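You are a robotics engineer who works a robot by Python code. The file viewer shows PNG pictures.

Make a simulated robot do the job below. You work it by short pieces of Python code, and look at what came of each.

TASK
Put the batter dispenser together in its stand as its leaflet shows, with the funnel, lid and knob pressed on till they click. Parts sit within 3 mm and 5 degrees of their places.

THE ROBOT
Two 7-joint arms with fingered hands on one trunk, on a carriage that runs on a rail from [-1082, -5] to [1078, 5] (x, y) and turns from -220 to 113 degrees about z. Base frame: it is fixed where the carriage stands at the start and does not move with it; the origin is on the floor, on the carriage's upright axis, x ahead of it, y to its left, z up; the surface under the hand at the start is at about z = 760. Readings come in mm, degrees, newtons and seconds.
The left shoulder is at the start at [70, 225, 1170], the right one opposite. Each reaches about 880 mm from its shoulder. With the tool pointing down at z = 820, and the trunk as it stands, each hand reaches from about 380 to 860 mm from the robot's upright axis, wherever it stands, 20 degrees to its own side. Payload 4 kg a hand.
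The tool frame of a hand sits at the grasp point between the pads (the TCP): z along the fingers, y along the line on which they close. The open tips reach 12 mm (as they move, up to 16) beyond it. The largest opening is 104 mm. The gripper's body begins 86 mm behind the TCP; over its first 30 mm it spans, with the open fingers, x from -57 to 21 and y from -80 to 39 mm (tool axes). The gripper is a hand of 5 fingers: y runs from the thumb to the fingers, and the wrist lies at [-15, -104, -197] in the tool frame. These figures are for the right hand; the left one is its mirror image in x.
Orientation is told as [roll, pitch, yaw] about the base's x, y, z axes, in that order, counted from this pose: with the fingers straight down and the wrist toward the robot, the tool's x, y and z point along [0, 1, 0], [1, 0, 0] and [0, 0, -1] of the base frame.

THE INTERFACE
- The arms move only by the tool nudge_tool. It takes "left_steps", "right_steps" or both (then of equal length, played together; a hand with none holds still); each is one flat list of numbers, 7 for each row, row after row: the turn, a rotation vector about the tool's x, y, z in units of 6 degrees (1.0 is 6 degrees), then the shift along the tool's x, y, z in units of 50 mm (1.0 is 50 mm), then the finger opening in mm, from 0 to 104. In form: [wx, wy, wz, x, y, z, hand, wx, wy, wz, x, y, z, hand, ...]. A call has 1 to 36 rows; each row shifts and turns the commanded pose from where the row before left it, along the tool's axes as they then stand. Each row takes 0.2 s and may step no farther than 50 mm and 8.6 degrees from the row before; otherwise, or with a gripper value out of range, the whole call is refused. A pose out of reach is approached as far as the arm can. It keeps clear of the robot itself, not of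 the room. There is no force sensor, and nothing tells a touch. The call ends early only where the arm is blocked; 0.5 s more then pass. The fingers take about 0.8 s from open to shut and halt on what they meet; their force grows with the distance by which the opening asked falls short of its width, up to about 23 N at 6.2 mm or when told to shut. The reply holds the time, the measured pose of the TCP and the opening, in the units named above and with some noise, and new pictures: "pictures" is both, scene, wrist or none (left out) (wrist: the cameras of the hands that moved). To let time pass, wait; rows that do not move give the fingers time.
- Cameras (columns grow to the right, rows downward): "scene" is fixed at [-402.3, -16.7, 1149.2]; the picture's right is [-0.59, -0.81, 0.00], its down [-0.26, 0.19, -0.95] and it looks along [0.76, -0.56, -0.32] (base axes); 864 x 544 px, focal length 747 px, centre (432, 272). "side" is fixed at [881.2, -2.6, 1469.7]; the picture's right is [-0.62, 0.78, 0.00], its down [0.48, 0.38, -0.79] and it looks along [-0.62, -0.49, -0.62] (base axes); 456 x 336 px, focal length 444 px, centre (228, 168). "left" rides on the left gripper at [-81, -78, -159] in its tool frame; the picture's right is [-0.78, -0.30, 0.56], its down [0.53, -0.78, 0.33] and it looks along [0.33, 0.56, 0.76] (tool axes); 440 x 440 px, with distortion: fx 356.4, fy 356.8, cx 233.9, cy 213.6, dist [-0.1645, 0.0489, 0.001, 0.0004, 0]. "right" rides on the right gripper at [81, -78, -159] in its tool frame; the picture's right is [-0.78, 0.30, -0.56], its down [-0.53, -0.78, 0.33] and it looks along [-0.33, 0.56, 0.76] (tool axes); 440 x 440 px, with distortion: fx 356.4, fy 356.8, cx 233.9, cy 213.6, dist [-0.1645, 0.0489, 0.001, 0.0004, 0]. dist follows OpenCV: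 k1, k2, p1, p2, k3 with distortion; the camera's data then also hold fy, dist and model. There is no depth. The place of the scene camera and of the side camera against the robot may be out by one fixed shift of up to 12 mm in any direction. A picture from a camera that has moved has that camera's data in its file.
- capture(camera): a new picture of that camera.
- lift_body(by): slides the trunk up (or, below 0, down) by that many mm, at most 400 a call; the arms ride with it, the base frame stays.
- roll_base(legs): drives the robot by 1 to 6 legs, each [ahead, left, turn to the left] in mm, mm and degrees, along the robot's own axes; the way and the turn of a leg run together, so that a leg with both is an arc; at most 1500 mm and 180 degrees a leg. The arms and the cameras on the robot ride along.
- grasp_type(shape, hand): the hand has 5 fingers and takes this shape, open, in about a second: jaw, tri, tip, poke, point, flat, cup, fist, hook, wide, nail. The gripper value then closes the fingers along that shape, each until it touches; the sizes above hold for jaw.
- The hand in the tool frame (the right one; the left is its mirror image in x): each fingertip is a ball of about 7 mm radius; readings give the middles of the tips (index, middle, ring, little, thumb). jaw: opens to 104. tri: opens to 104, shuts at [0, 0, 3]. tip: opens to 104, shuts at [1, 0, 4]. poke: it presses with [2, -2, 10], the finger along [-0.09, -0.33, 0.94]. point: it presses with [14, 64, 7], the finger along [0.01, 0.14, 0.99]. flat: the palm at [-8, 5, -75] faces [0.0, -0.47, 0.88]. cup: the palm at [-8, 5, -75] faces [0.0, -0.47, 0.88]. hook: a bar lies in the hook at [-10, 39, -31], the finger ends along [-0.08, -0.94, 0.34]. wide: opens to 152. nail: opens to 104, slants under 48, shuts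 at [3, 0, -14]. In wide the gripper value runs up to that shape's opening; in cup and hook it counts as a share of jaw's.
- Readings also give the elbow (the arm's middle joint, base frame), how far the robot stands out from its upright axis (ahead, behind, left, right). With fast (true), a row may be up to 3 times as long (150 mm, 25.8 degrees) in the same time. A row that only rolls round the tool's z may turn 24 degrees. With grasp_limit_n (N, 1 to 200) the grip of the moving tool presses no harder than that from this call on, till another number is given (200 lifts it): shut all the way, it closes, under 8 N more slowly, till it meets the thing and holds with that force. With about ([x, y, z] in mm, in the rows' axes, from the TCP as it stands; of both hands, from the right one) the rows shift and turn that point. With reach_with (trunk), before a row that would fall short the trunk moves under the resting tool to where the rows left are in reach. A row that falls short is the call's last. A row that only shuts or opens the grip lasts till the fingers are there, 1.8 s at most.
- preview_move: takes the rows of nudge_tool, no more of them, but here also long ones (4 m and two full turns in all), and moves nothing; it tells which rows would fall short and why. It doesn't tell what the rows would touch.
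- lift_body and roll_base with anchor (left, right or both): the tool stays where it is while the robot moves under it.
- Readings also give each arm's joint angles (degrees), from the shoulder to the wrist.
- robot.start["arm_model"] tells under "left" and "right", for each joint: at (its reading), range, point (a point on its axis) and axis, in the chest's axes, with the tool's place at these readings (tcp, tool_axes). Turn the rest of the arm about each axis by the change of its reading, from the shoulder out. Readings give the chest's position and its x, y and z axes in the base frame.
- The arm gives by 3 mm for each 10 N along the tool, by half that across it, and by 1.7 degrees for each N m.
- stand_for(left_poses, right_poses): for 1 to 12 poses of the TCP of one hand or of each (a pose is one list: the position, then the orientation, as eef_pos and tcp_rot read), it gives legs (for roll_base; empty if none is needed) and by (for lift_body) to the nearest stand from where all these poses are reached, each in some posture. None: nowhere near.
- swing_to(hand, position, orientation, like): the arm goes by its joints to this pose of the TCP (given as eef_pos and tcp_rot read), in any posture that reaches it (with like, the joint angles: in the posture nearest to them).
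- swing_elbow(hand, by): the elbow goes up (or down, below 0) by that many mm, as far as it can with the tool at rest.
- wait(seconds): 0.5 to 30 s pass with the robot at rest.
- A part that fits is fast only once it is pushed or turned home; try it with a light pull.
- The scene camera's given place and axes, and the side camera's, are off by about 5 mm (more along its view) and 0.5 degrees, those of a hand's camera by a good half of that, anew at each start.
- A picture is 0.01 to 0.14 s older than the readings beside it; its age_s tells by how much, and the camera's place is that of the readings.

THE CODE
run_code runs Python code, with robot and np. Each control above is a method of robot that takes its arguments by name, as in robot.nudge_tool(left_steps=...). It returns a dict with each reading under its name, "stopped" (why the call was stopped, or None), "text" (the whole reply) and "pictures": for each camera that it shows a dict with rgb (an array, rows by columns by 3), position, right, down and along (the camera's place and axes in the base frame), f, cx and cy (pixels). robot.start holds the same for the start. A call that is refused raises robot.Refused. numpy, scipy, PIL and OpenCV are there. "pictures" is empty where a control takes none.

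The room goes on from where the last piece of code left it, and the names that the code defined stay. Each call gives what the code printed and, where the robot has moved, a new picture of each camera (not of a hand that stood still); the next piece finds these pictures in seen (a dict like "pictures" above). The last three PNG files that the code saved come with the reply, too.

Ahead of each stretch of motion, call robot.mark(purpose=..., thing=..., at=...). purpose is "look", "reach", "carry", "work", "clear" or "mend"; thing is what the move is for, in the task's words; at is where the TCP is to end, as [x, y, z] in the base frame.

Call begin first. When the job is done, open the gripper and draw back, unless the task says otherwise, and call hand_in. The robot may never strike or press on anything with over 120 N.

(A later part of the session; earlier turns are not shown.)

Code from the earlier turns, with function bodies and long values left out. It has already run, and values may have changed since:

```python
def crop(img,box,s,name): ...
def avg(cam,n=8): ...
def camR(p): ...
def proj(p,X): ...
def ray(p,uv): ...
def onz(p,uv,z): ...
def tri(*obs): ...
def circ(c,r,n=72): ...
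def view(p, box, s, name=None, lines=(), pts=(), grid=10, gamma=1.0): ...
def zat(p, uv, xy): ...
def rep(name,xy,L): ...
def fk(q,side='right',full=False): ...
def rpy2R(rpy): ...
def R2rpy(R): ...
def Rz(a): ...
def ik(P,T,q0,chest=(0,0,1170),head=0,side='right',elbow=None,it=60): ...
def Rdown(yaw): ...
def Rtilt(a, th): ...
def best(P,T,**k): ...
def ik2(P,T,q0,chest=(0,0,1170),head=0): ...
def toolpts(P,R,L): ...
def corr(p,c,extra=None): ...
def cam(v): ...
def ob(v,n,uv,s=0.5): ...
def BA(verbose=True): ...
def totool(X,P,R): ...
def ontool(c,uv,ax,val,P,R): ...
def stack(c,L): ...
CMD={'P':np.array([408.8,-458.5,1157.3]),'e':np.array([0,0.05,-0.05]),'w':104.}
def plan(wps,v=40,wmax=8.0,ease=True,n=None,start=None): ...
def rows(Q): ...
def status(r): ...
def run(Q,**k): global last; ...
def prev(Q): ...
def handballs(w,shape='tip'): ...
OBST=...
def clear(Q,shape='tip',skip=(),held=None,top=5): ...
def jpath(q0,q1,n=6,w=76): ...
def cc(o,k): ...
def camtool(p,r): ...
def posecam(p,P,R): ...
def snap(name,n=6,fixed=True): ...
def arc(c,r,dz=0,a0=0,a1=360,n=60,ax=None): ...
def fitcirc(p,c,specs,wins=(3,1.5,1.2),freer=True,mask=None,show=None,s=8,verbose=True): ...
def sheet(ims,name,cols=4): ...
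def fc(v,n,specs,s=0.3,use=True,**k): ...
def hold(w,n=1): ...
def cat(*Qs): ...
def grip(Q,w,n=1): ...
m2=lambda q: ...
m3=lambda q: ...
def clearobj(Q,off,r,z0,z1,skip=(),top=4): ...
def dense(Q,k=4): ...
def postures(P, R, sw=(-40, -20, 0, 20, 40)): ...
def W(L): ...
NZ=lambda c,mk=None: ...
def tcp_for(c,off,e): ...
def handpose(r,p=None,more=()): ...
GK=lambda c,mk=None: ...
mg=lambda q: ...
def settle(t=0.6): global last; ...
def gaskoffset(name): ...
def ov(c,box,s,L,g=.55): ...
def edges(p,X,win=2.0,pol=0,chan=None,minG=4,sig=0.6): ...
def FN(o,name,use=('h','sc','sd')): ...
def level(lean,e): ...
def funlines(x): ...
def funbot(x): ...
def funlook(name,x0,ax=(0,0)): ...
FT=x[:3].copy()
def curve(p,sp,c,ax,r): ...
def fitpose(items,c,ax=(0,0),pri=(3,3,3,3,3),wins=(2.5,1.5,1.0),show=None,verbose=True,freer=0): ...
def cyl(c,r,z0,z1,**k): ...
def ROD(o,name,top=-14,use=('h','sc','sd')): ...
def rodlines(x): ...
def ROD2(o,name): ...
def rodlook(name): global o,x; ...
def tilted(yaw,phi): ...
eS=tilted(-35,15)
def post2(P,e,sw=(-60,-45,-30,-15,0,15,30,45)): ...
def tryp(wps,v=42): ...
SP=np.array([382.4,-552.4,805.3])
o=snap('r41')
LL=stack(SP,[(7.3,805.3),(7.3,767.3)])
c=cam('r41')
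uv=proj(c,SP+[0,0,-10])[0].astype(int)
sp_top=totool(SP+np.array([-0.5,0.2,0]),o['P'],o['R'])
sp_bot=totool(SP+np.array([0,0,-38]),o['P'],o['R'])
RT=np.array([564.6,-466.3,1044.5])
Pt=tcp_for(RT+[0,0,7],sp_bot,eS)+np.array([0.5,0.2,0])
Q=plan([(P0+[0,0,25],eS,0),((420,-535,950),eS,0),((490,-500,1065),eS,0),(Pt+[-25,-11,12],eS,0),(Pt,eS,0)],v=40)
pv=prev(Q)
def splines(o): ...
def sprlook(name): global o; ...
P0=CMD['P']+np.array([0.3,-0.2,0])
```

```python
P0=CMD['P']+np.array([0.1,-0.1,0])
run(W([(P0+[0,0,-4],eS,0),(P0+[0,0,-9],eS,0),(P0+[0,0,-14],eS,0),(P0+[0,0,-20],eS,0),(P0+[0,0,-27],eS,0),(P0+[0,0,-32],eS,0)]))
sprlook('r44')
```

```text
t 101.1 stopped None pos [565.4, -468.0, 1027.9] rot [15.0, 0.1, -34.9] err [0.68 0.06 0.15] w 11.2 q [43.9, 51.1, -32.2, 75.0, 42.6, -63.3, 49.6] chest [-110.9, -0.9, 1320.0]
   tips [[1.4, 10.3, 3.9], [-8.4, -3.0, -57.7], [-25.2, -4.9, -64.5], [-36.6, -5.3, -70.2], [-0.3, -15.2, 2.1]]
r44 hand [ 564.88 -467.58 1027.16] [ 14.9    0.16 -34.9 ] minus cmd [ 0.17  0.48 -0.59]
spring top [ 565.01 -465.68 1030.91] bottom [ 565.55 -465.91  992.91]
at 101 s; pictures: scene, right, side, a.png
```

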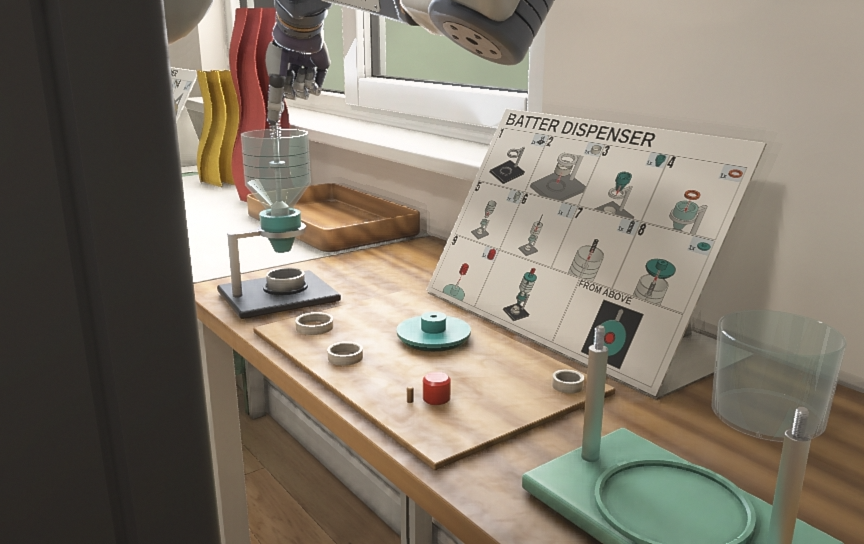

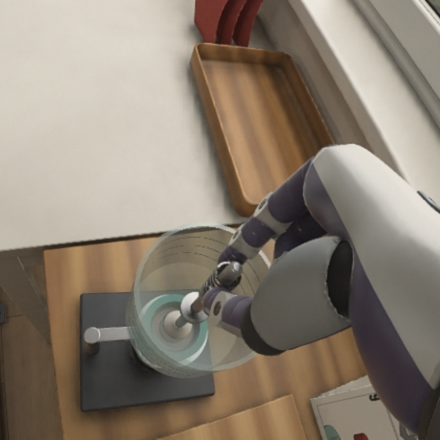

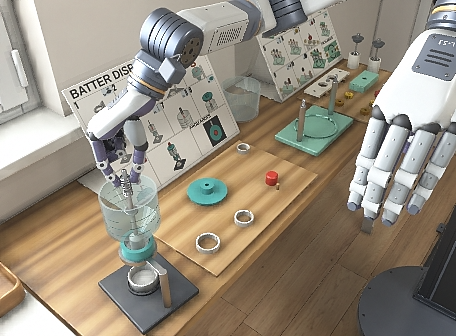

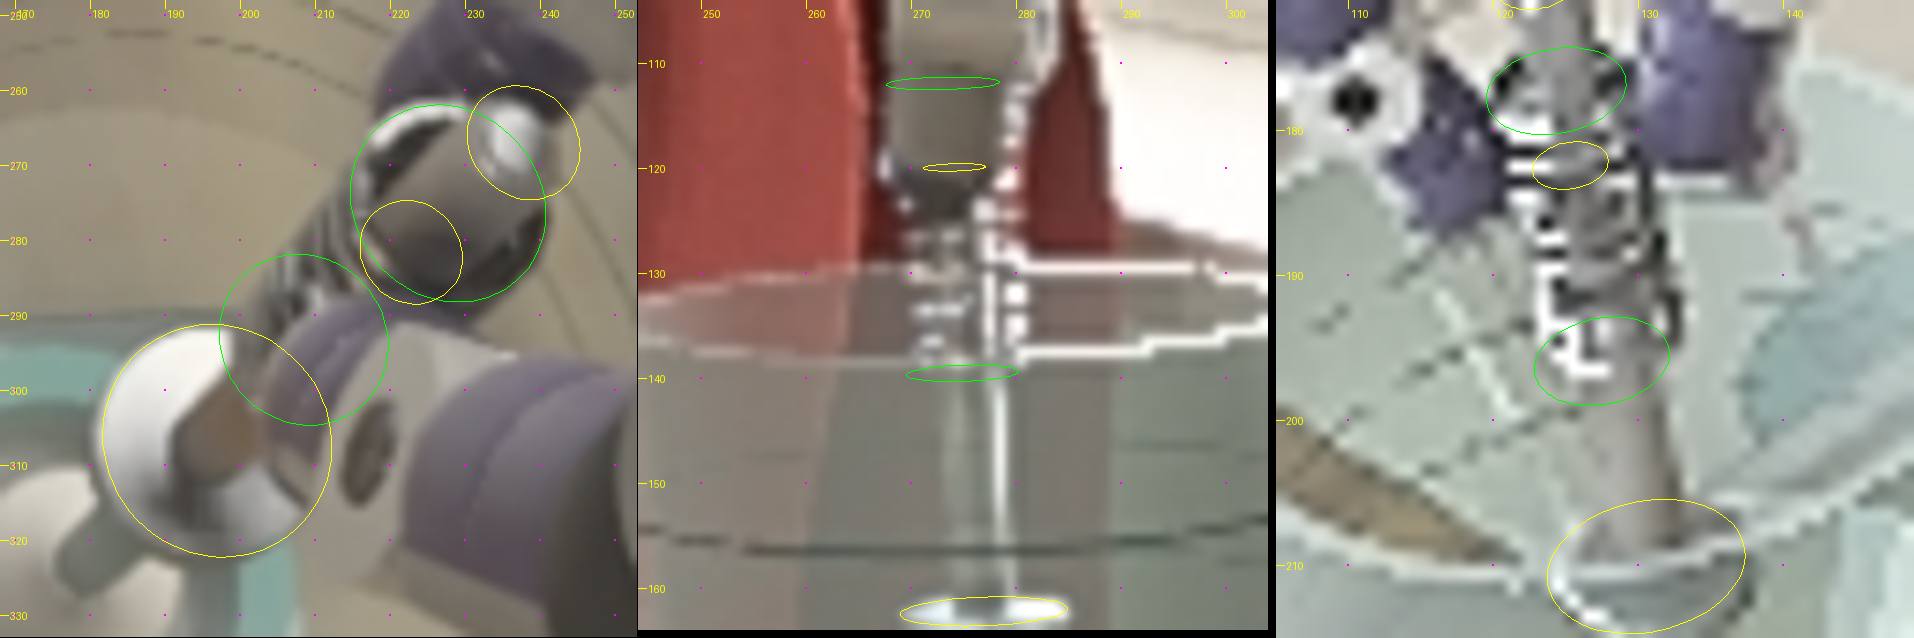

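```python
P0=CMD['P']+np.array([-0.3,-0.3,0])
Q=W([(P0+[0,0,-4],eS,0),(P0+[0,0,-12],eS,0),(P0+[0,0,-20],eS,0),(P0+[0,0,-27],eS,0),(P0+[0,0,-30.5],eS,0)])
pv=prev(Q); assert 'every row' in pv['text']
run(Q)
sprlook('r45')
```

```text
5 rows: every row is in reach
right fingertips at the last pose, as now bent (base frame): [[574.0, -473.0, 993.0], [549.0, -486.0, 1050.0], [537.0, -499.0, 1053.0], [529.0, -510.0, 1055.0], [552.0, -460.0, 995.0]]
t 102.5 stopped None pos [565.1, -469.1, 997.0] rot [15.0, 0.1, -34.9] err [ 0.68 -0.74 -0.25] w 11.2 q [42.6, 50.9, -34.3, 73.1, 42.4, -59.2, 50.4] chest [-111.2, -0.1, 1318.0]
   tips [[1.4, 10.3, 3.9], [-8.4, -3.0, -57.7], [-24.8, -4.7, -66.2], [-36.7, -5.3, -71.0], [-0.6, -15.5, 3.4]]
r45 hand [ 565.06 -468.88  997.05] [ 14.92   0.08 -34.91] minus cmd [ 0.65 -0.52 -0.21]
spring top [ 565.19 -466.98 1000.79] bottom [ 565.78 -467.23  962.79]
at 102 s; pictures: scene, right, side, a.png
```

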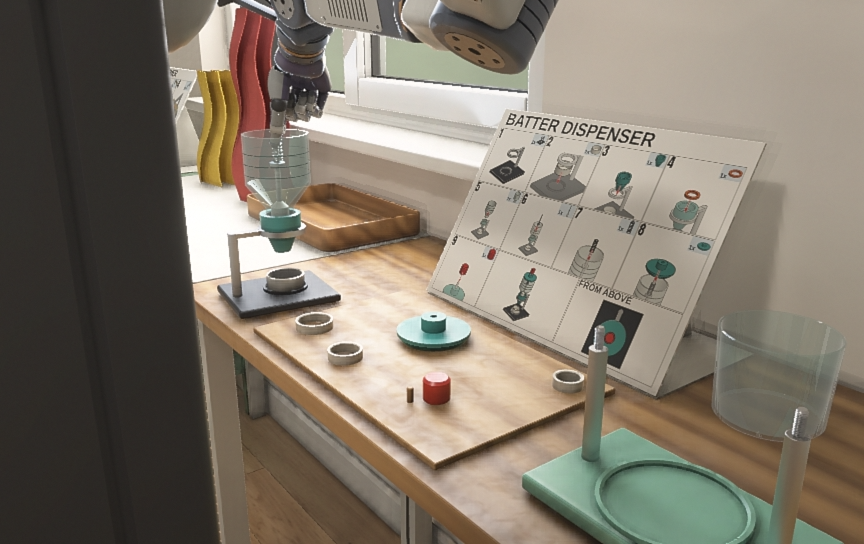

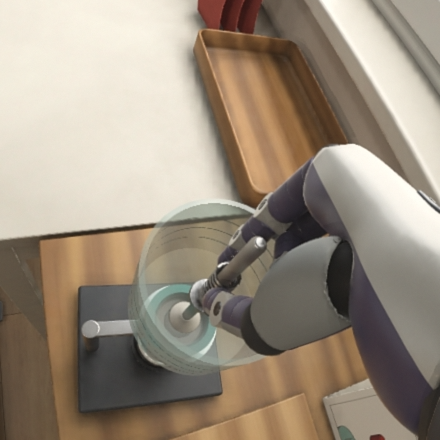

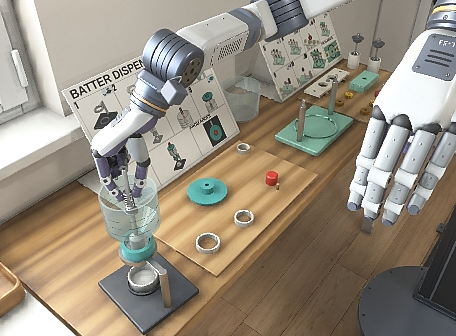

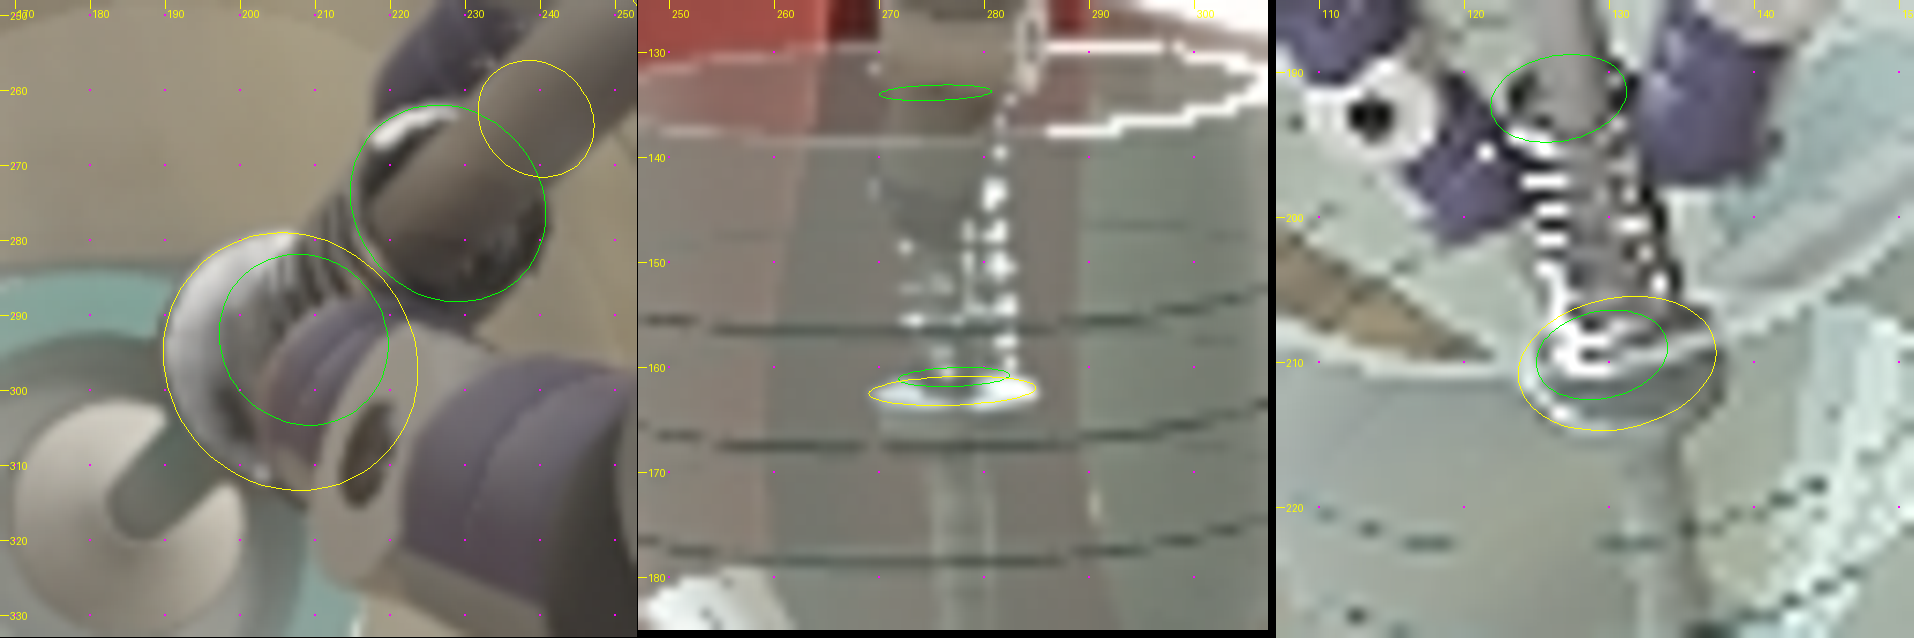

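```python
P0=CMD['P']+np.array([-0.4,0.4,0]); eU=np.array([0,0,-35.])
Q=cat(W([(P0+[0,0,-1],eS,18),(P0+[0,0,-1],eS,28)]),plan([(P0+[0,0,45],eS,30),(P0+[-2,-1,62],eS,34),(P0+[-14,-6,76],(11,0,-35),40)],v=30,start=dict(P=P0+[0,0,-1],e=eS,w=28.)))
pv=prev(Q); clear(dense(Q)[8:],'tip',skip=('funnel',)); assert 'every row' in pv['text']
robot.mark(purpose='clear',thing='spring',at=[float(v) for v in Q[-1][:3]])
run(Q)
o=snap('r46')
LL=[(L,(0,255,255)) for L in stack(FT,[(46,1000.9)])]+rodlines(np.array([564.6,-466.3,1044.5,0,0]))+[(l,(255,255,0)) for l in stack(RT,[(7.3,999.2)])]
sheet([view(cam('r46'),(105,230,265,400),5,None,lines=LL,gamma=0.8),view(cc(o,'scene'),(225,90,335,260),5,None,lines=LL)],'a.png',2)
```

```text
7 rows: every row is in reach
right fingertips at the last pose, as now bent (base frame): [[559.0, -479.0, 1069.0], [537.0, -488.0, 1128.0], [525.0, -502.0, 1133.0], [517.0, -512.0, 1135.0], [538.0, -465.0, 1069.0]]
clear [('rod', (7.6, 6)), ('fneck', (55.2, 0)), ('nozzle', (97.2, 0)), ('sring', (118.2, 0)), ('sarm', (121.6, 0))]
t 104.8 stopped None pos [549.6, -474.3, 1072.6] rot [11.1, -0.2, -35.1] err [-0.42 -0.34 -0.65] w 40.1 q [47.8, 54.6, -33.4, 80.4, 43.2, -71.3, 50.1] chest [-111.4, -0.0, 1318.0]
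   tips [[-0.3, 27.2, 3.8], [-8.5, -3.7, -47.8], [-24.0, -6.9, -54.4], [-36.1, -8.7, -62.4], [-0.2, -26.9, 3.7]]
r46 hand [ 549.21 -474.07 1072.54] [ 11.06  -0.15 -35.04] minus cmd [-0.8  -0.11 -0.71]
at 105 s; pictures: scene, right, side, a.png
```

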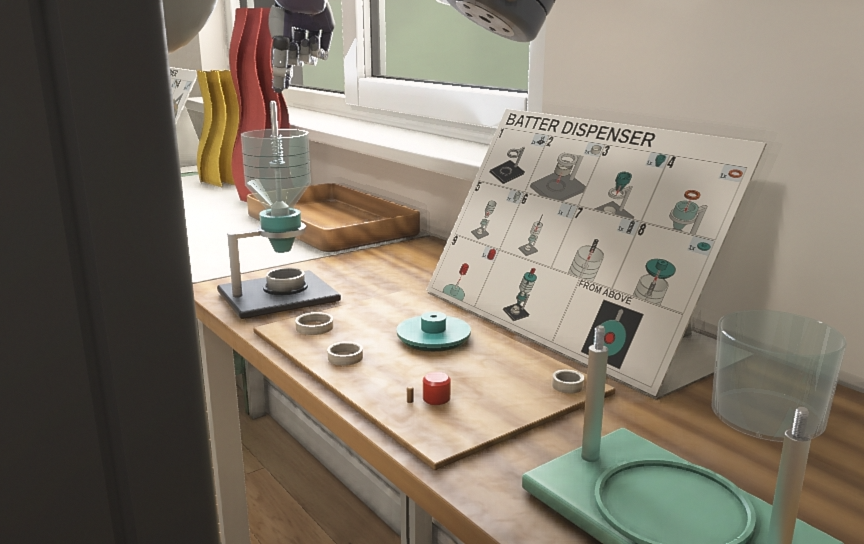

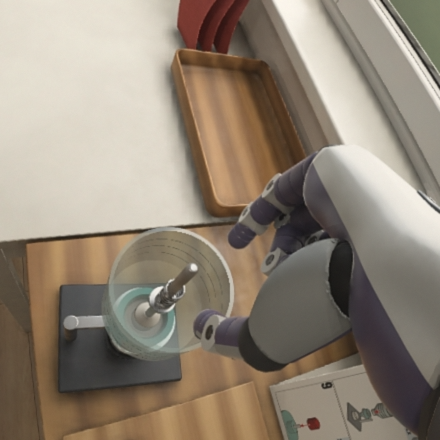

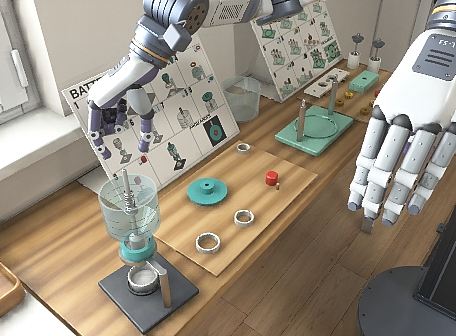

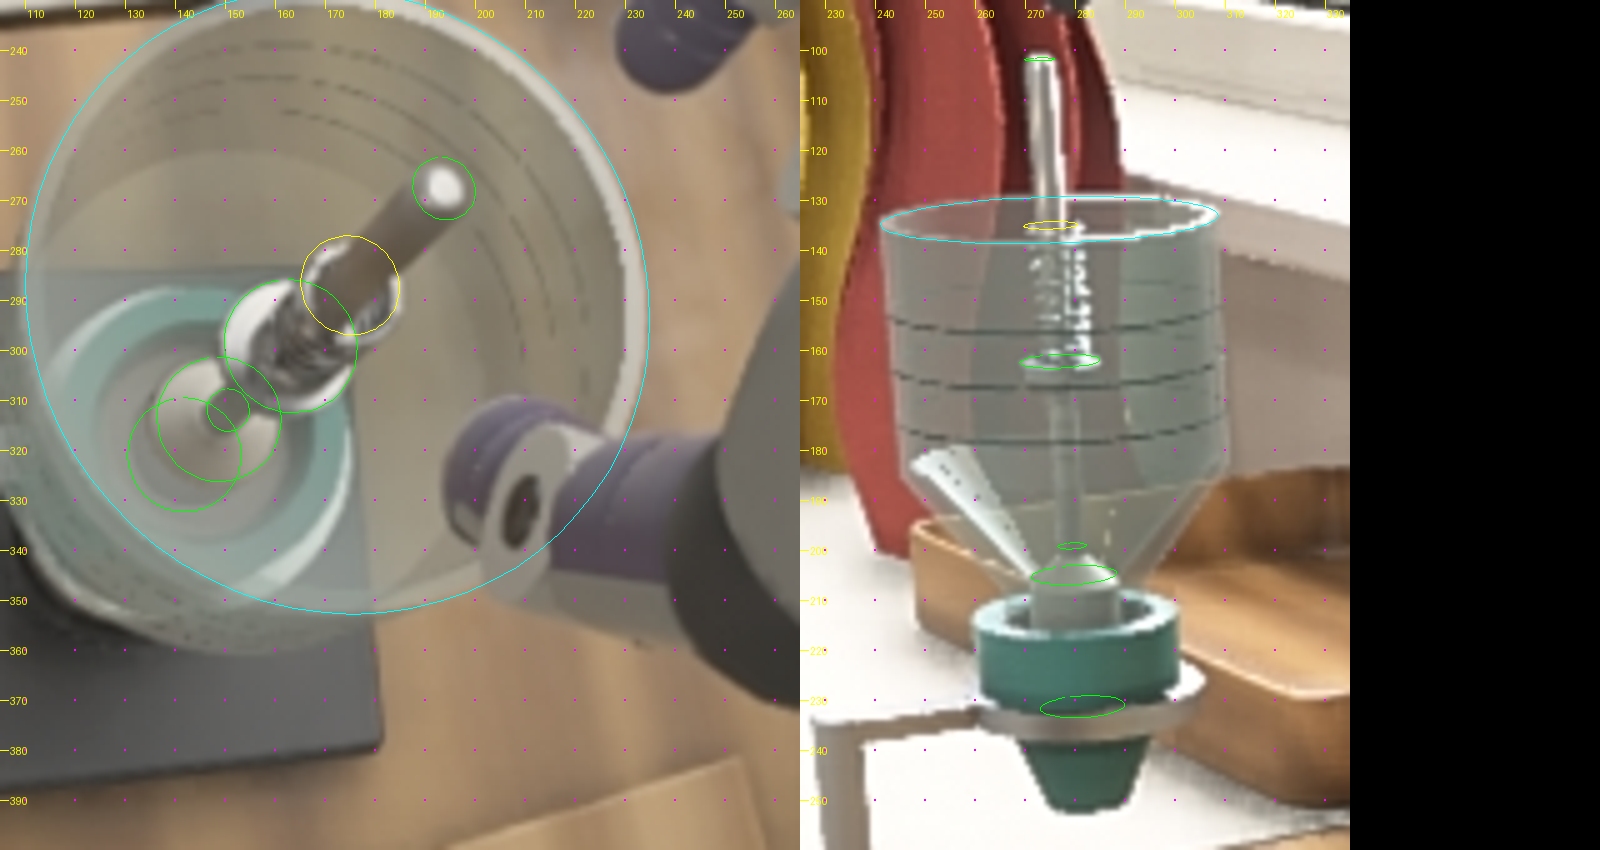

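```python
p=avg('scene',8)
sheet([view(p,(430,205,720,390),6,None,grid=0,gamma=0.8)],'a.png',1)
c=cam('r46'); csc=cc(o,'scene'); csd=cc(o,'side'); sh=[]
it=cyl(c,4,-30,-6,minG=2)+cyl(csc,4,-34,-6,minG=2)+[(c,dict(r=46,dz=-43.6,minG=2,a=(-180,180),w=0.001))][:0]
xr=fitpose(it,RT,ax=(0,0),pri=(2,2,0.01,0.05,0.05),show=sh)
sheet(sh,'b.png',2)
xf=fitpose([(c,dict(r=46,minG=2,a=(-180,180),n=120,mask=lambda q:not(q[0]>190 and q[1]>305))),(c,dict(r=43,minG=2,a=(-180,180),n=120,mask=lambda q:not(q[0]>190 and q[1]>305)))],FT,pri=(2,2,0.05,0.05,0.05))
```

```text
pose c [ 565.27 -467.15 1044.5 ] lean [0. 0.] r  n [24, 23, 24, 24] mad 0.11
  pose c [ 564.83 -465.75 1000.94] lean [-0.  0.] r  n [92, 87] mad 0.12
at 105 s; pictures: a.png, b.png
```

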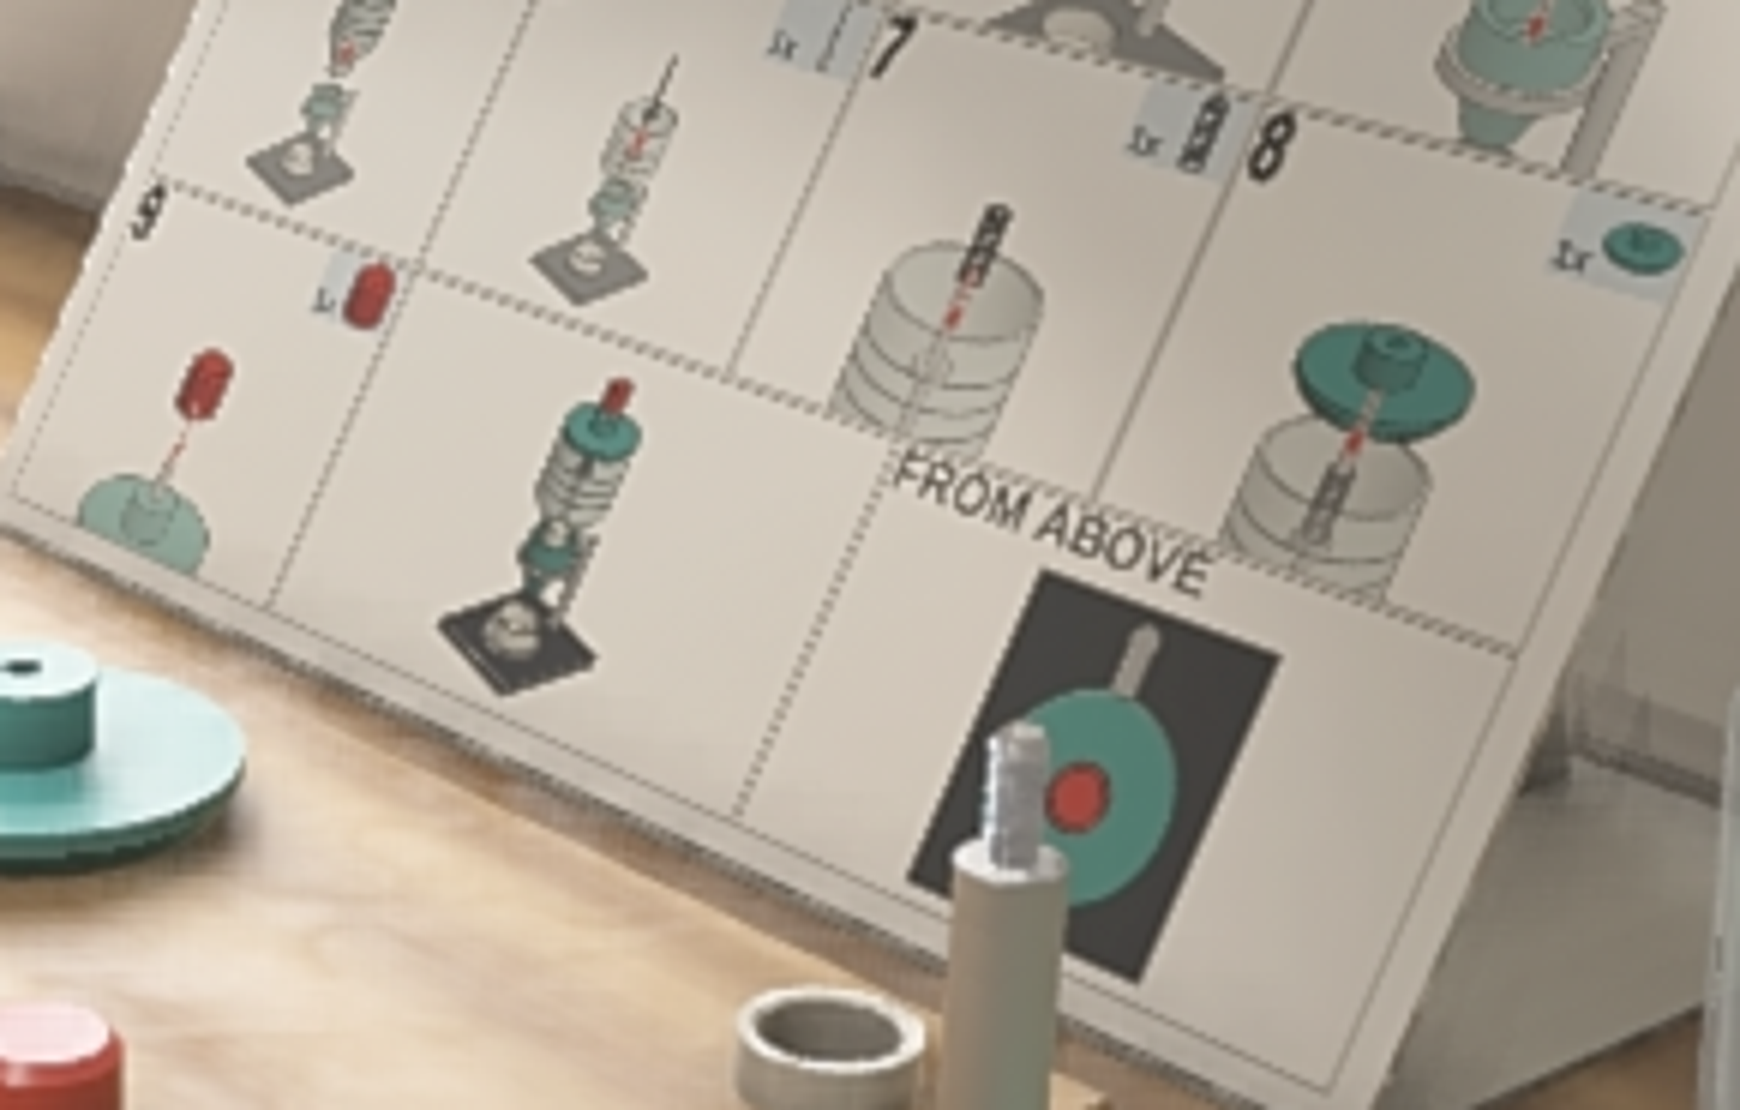

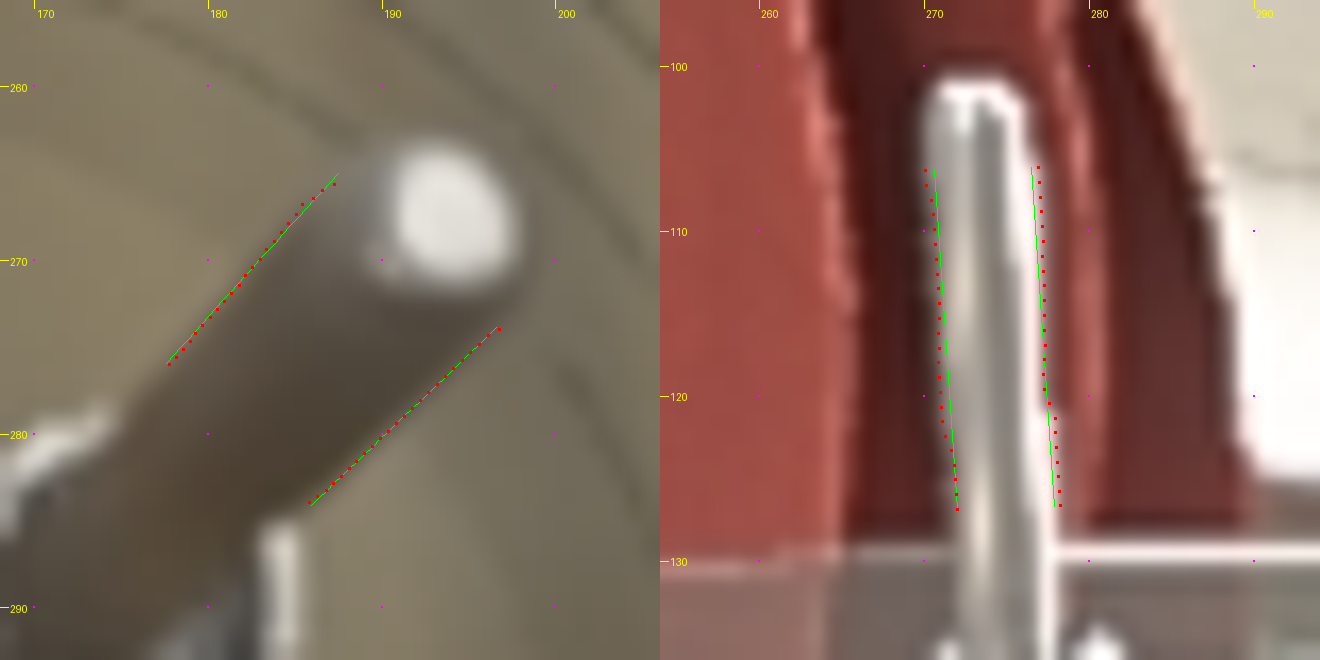

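```python
RT=np.array([564.9,-466.8,1045.5]); OBST['rod']=(564.9,-466.8,4,900,1046)
LD=np.array([294.3,-541.1,797.0])
loff=np.array([0.0,-0.5,0.0])
Pg=tcp_for([LD[0],LD[1],793.0],loff,eU); print(Pg)
st=dict(P=CMD['P'],e=CMD['e'],w=104.)
Q=plan([((470,-495,1055),(7,0,-35),80),((340,-528,930),(1,0,-35),56),(Pg+[0,0,30],eU,52)],v=44,start=st)
pv=prev(Q); assert 'every row' in pv['text']
robot.mark(purpose='reach',thing='lid',at=[float(v) for v in Pg])
CMDw=CMD['w']; CMD['w']=104.; clear(dense(Q),'tri'); print(np.round(Q,1))
last=robot.grasp_type(shape='tri',hand='right')
run(Q,grasp_limit_n=200)
o=snap('r47')
c=cam('r47'); LL=stack(LD,[(15.7,797),(4.3,797),(46.5,780)])
uv=proj(c,LD)[0].astype(int)
sheet([view(c,(uv[0]-95,uv[1]-90,uv[0]+85,uv[1]+100),5,None,lines=LL,gamma=0.8),view(cc(o,'scene'),(385,260,485,360),9,None,lines=LL)],'a.png',2)
```

```text
[ 294.71 -541.39  793.  ]
11 rows: every row is in reach
right fingertips at the last pose, as now bent (base frame): [[316.0, -558.0, 819.0], [286.0, -547.0, 871.0], [274.0, -559.0, 878.0], [267.0, -567.0, 885.0], [271.0, -526.0, 820.0]]
clear [('boss', (17.6, 43)), ('lid', (28.5, 43)), ('rod', (35.3, 5)), ('funnel', (48.0, 9)), ('table', (49.5, 43))]
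[[ 535.7 -477.7 1071.8   10.3    0.   -35.    99.3]
 [ 505.4 -485.7 1066.1    8.7    0.   -35.    89.7]
 [ 466.2 -496.  1053.5    6.8    0.   -35.    79.1]
 [ 430.4 -505.  1032.7    5.     0.   -35.    71.4]
 [ 399.  -512.8 1005.3    3.5    0.   -35.    65.2]
 [ 371.2 -519.8  974.     2.2    0.   -35.    60.3]
 [ 346.5 -526.2  940.1    1.2    0.   -35.    56.7]
 [ 325.3 -532.2  903.8    0.6    0.   -35.    54.4]
 [ 308.2 -537.1  865.3    0.2    0.   -35.    52.7]
 [ 298.7 -540.1  837.3    0.     0.   -35.    52.1]
 [ 294.7 -541.4  823.     0.     0.   -35.    52. ]]
t 108.7 stopped None pos [294.8, -540.1, 821.4] rot [0.1, 0.1, -34.7] err [ 0.09  1.29 -1.6 ] w 50.9 q [-2.8, 77.7, -41.1, 96.7, 15.5, -38.0, 93.4] chest [-110.5, -0.5, 1318.2]
   tips [[8.8, 33.2, 3.0], [-8.8, 32.7, 4.0], [-24.0, -6.9, -54.4], [-37.5, -8.0, -60.3], [-0.2, -33.5, 2.8]]
r47 hand [ 295.33 -539.53  821.59] [  0.19   0.08 -34.77] minus cmd [ 0.62  1.85 -1.41]
at 109 s; pictures: scene, right, side, a.png
```

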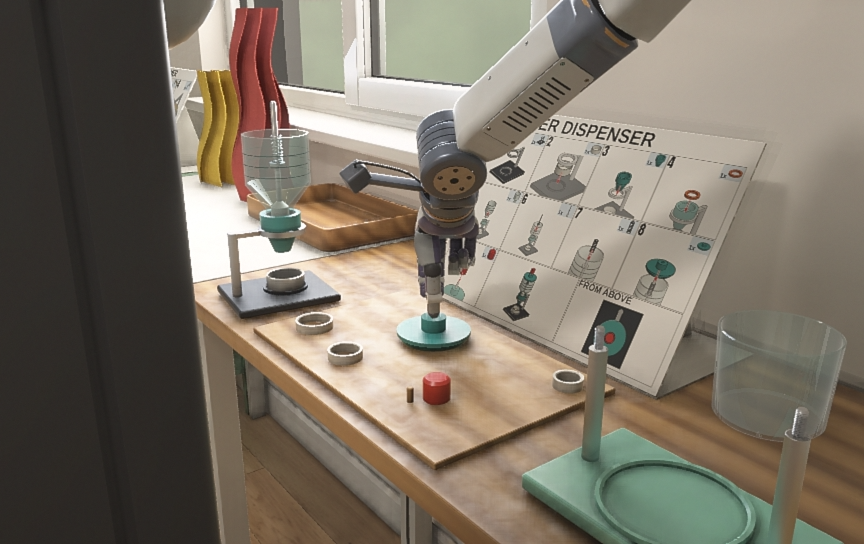

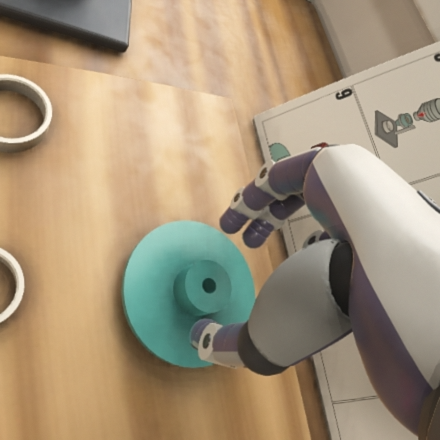

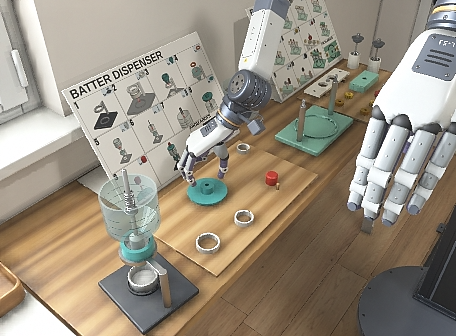

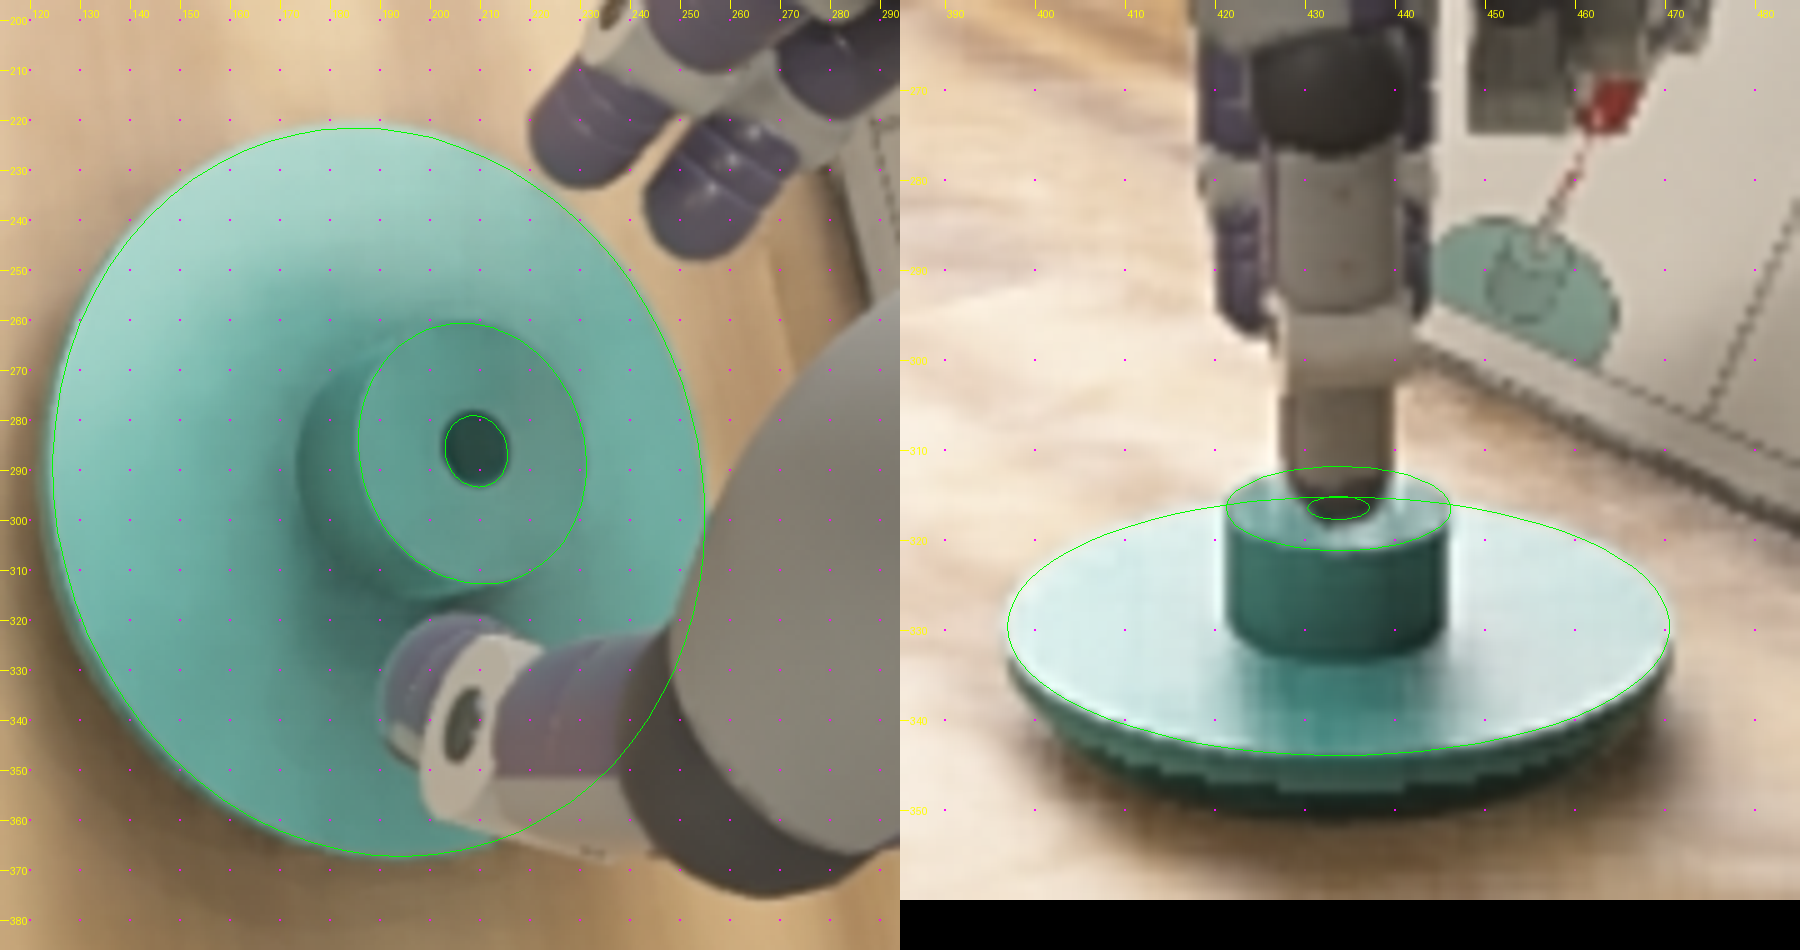

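```python
Pg=tcp_for([LD[0],LD[1],792.8],(0,0,0),eU); Pc=Pg+np.array([0.2,-0.5,0.3])
Q=plan([(Pc,eU,42)],v=14); pv=prev(Q); assert 'every row' in pv['text']
run(Q)
o=snap('r48')
print('boss top in tool',totool(LD,o['P'],o['R']))
c=cam('r48'); uv=proj(c,LD)[0].astype(int)
sheet([view(c,(uv[0]-105,uv[1]-90,uv[0]+75,uv[1]+100),5,None,lines=LL,gamma=0.8),view(cc(o,'scene'),(385,260,485,360),9,None,lines=LL)],'a.png',2)
```

```text
5 rows: every row is in reach
right fingertips at the last pose, as now bent (base frame): [[326.0, -554.0, 789.0], [316.0, -569.0, 789.0], [274.0, -559.0, 848.0], [266.0, -568.0, 854.0], [267.0, -523.0, 790.0]]
t 110.2 stopped None pos [293.7, -541.6, 793.5] rot [0.1, 0.1, -34.7] err [-0.8  0.   0.4] w 42.7 q [-0.9, 73.5, -43.7, 91.7, 12.5, -36.1, 93.5] chest [-110.6, -0.3, 1318.6]
   tips [[9.0, 26.9, 3.7], [-9.0, 28.3, 3.8], [-24.0, -6.9, -54.4], [-35.3, -7.9, -62.1], [-0.3, -29.8, 3.4]]
r48 hand [ 294.38 -541.23  793.02] [  0.16   0.07 -34.73] minus cmd [-0.12  0.37 -0.08]
boss top in tool [ 0.07 -0.15 -3.98]
at 110 s; pictures: scene, right, side, a.png
```

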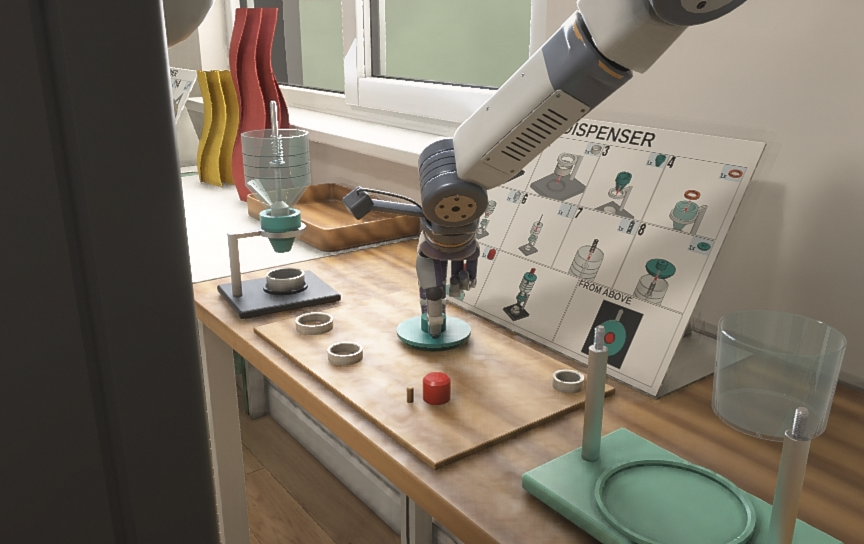

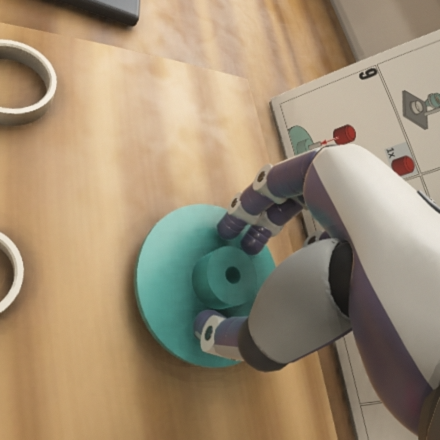

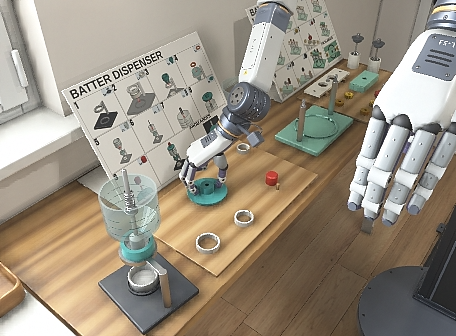

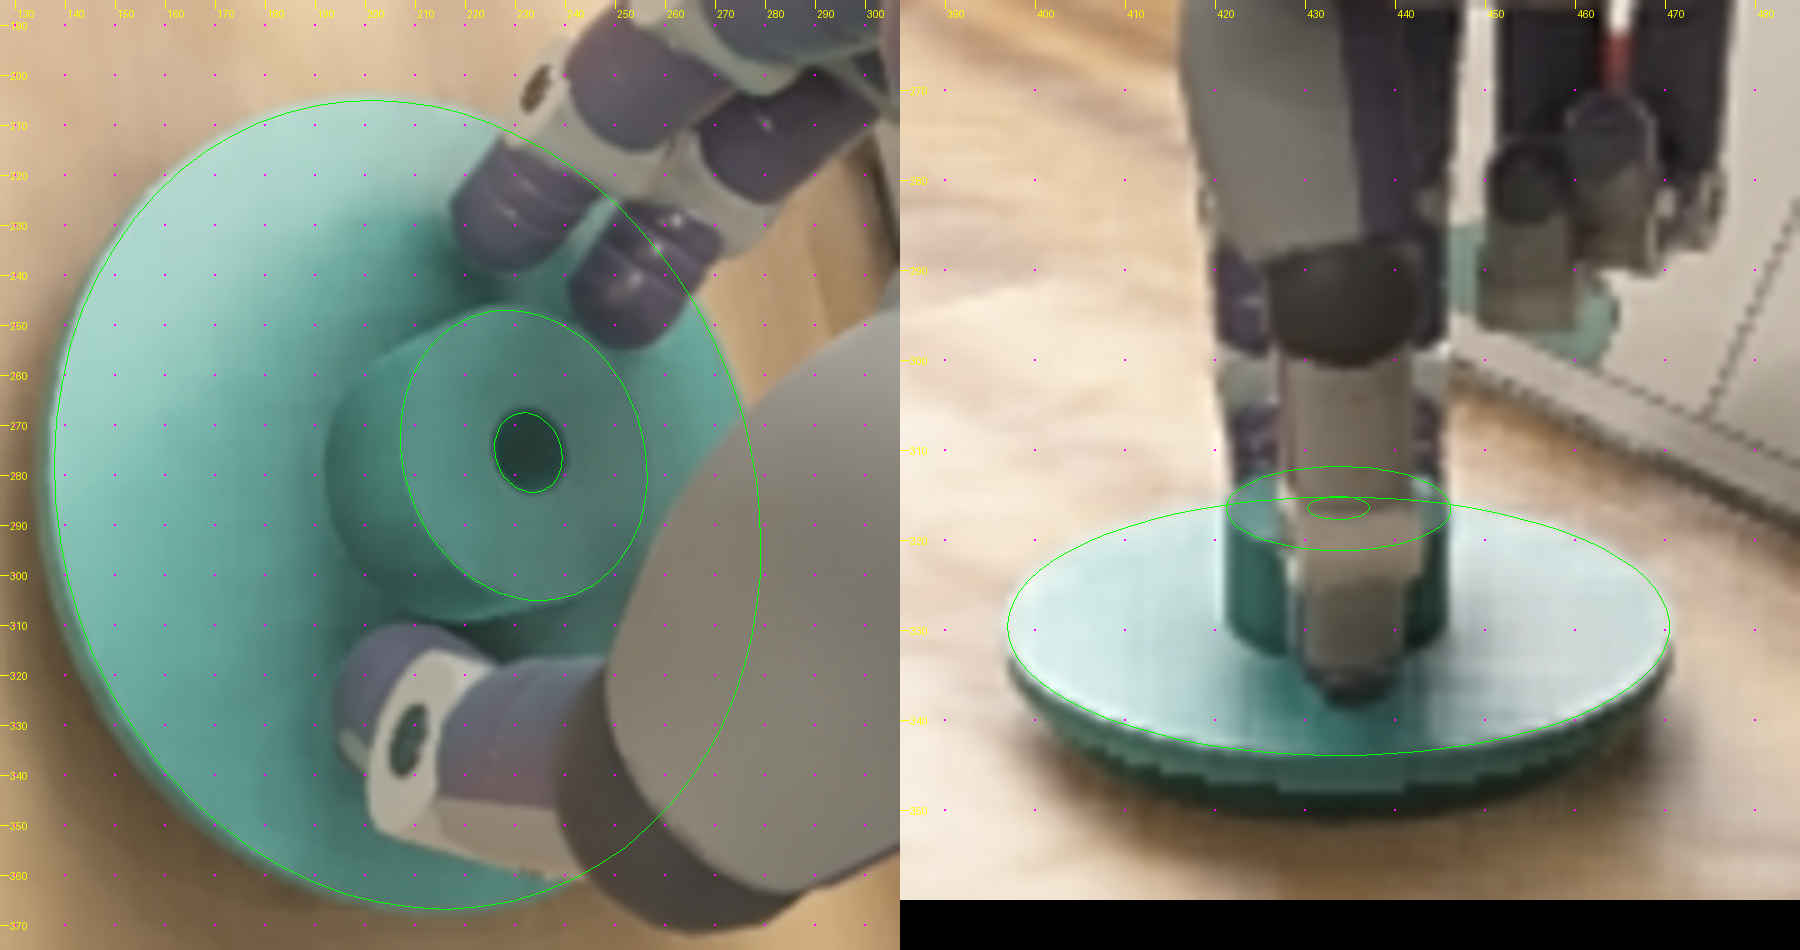

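```python
run(hold(0,2),grasp_limit_n=16)
o=snap('r49')
def LID(o,name,use=('h','sc')):
    c=cam(name); csc=cc(o,'scene'); csd=cc(o,'side'); L=[]
    mk=lambda q:not(q[0]>190 and q[1]>300) and not (q[0]>212 and q[1]<262) and q[0]<255
    L+=[(c,dict(r=4.3,dz=0,pol=1,free=1,minG=2)),(c,dict(r=47,dz=-17,a=(-60,170),n=90,minG=3,mask=mk,chan=np.array([-1,0.5,0.5])))]
    return L
c=cam('r49'); uv=proj(c,LD)[0].astype(int)
sheet([view(c,(uv[0]-105,uv[1]-90,uv[0]+75,uv[1]+100),5,None,lines=LL,gamma=0.8),view(cc(o,'scene'),(385,260,485,360),9,None,lines=LL)],'a.png',2)
```

```text
t 111.1 stopped None pos [294.0, -541.8, 794.0] rot [0.1, 0.1, -34.7] err [-0.5 -0.2  0.9] w 24.3 q [-0.9, 73.5, -43.7, 91.7, 12.6, -36.2, 93.4] chest [-110.5, -0.3, 1318.6]
   tips [[8.5, 19.2, 3.4], [-8.8, 18.9, 4.0], [-24.0, -6.9, -54.4], [-35.3, -7.9, -62.1], [0.3, -23.8, 3.3]]
r49 hand [ 294.41 -541.46  793.29] [  0.11   0.1  -34.76] minus cmd [-0.09  0.14  0.19]
at 111 s; pictures: scene, right, side, a.png
```

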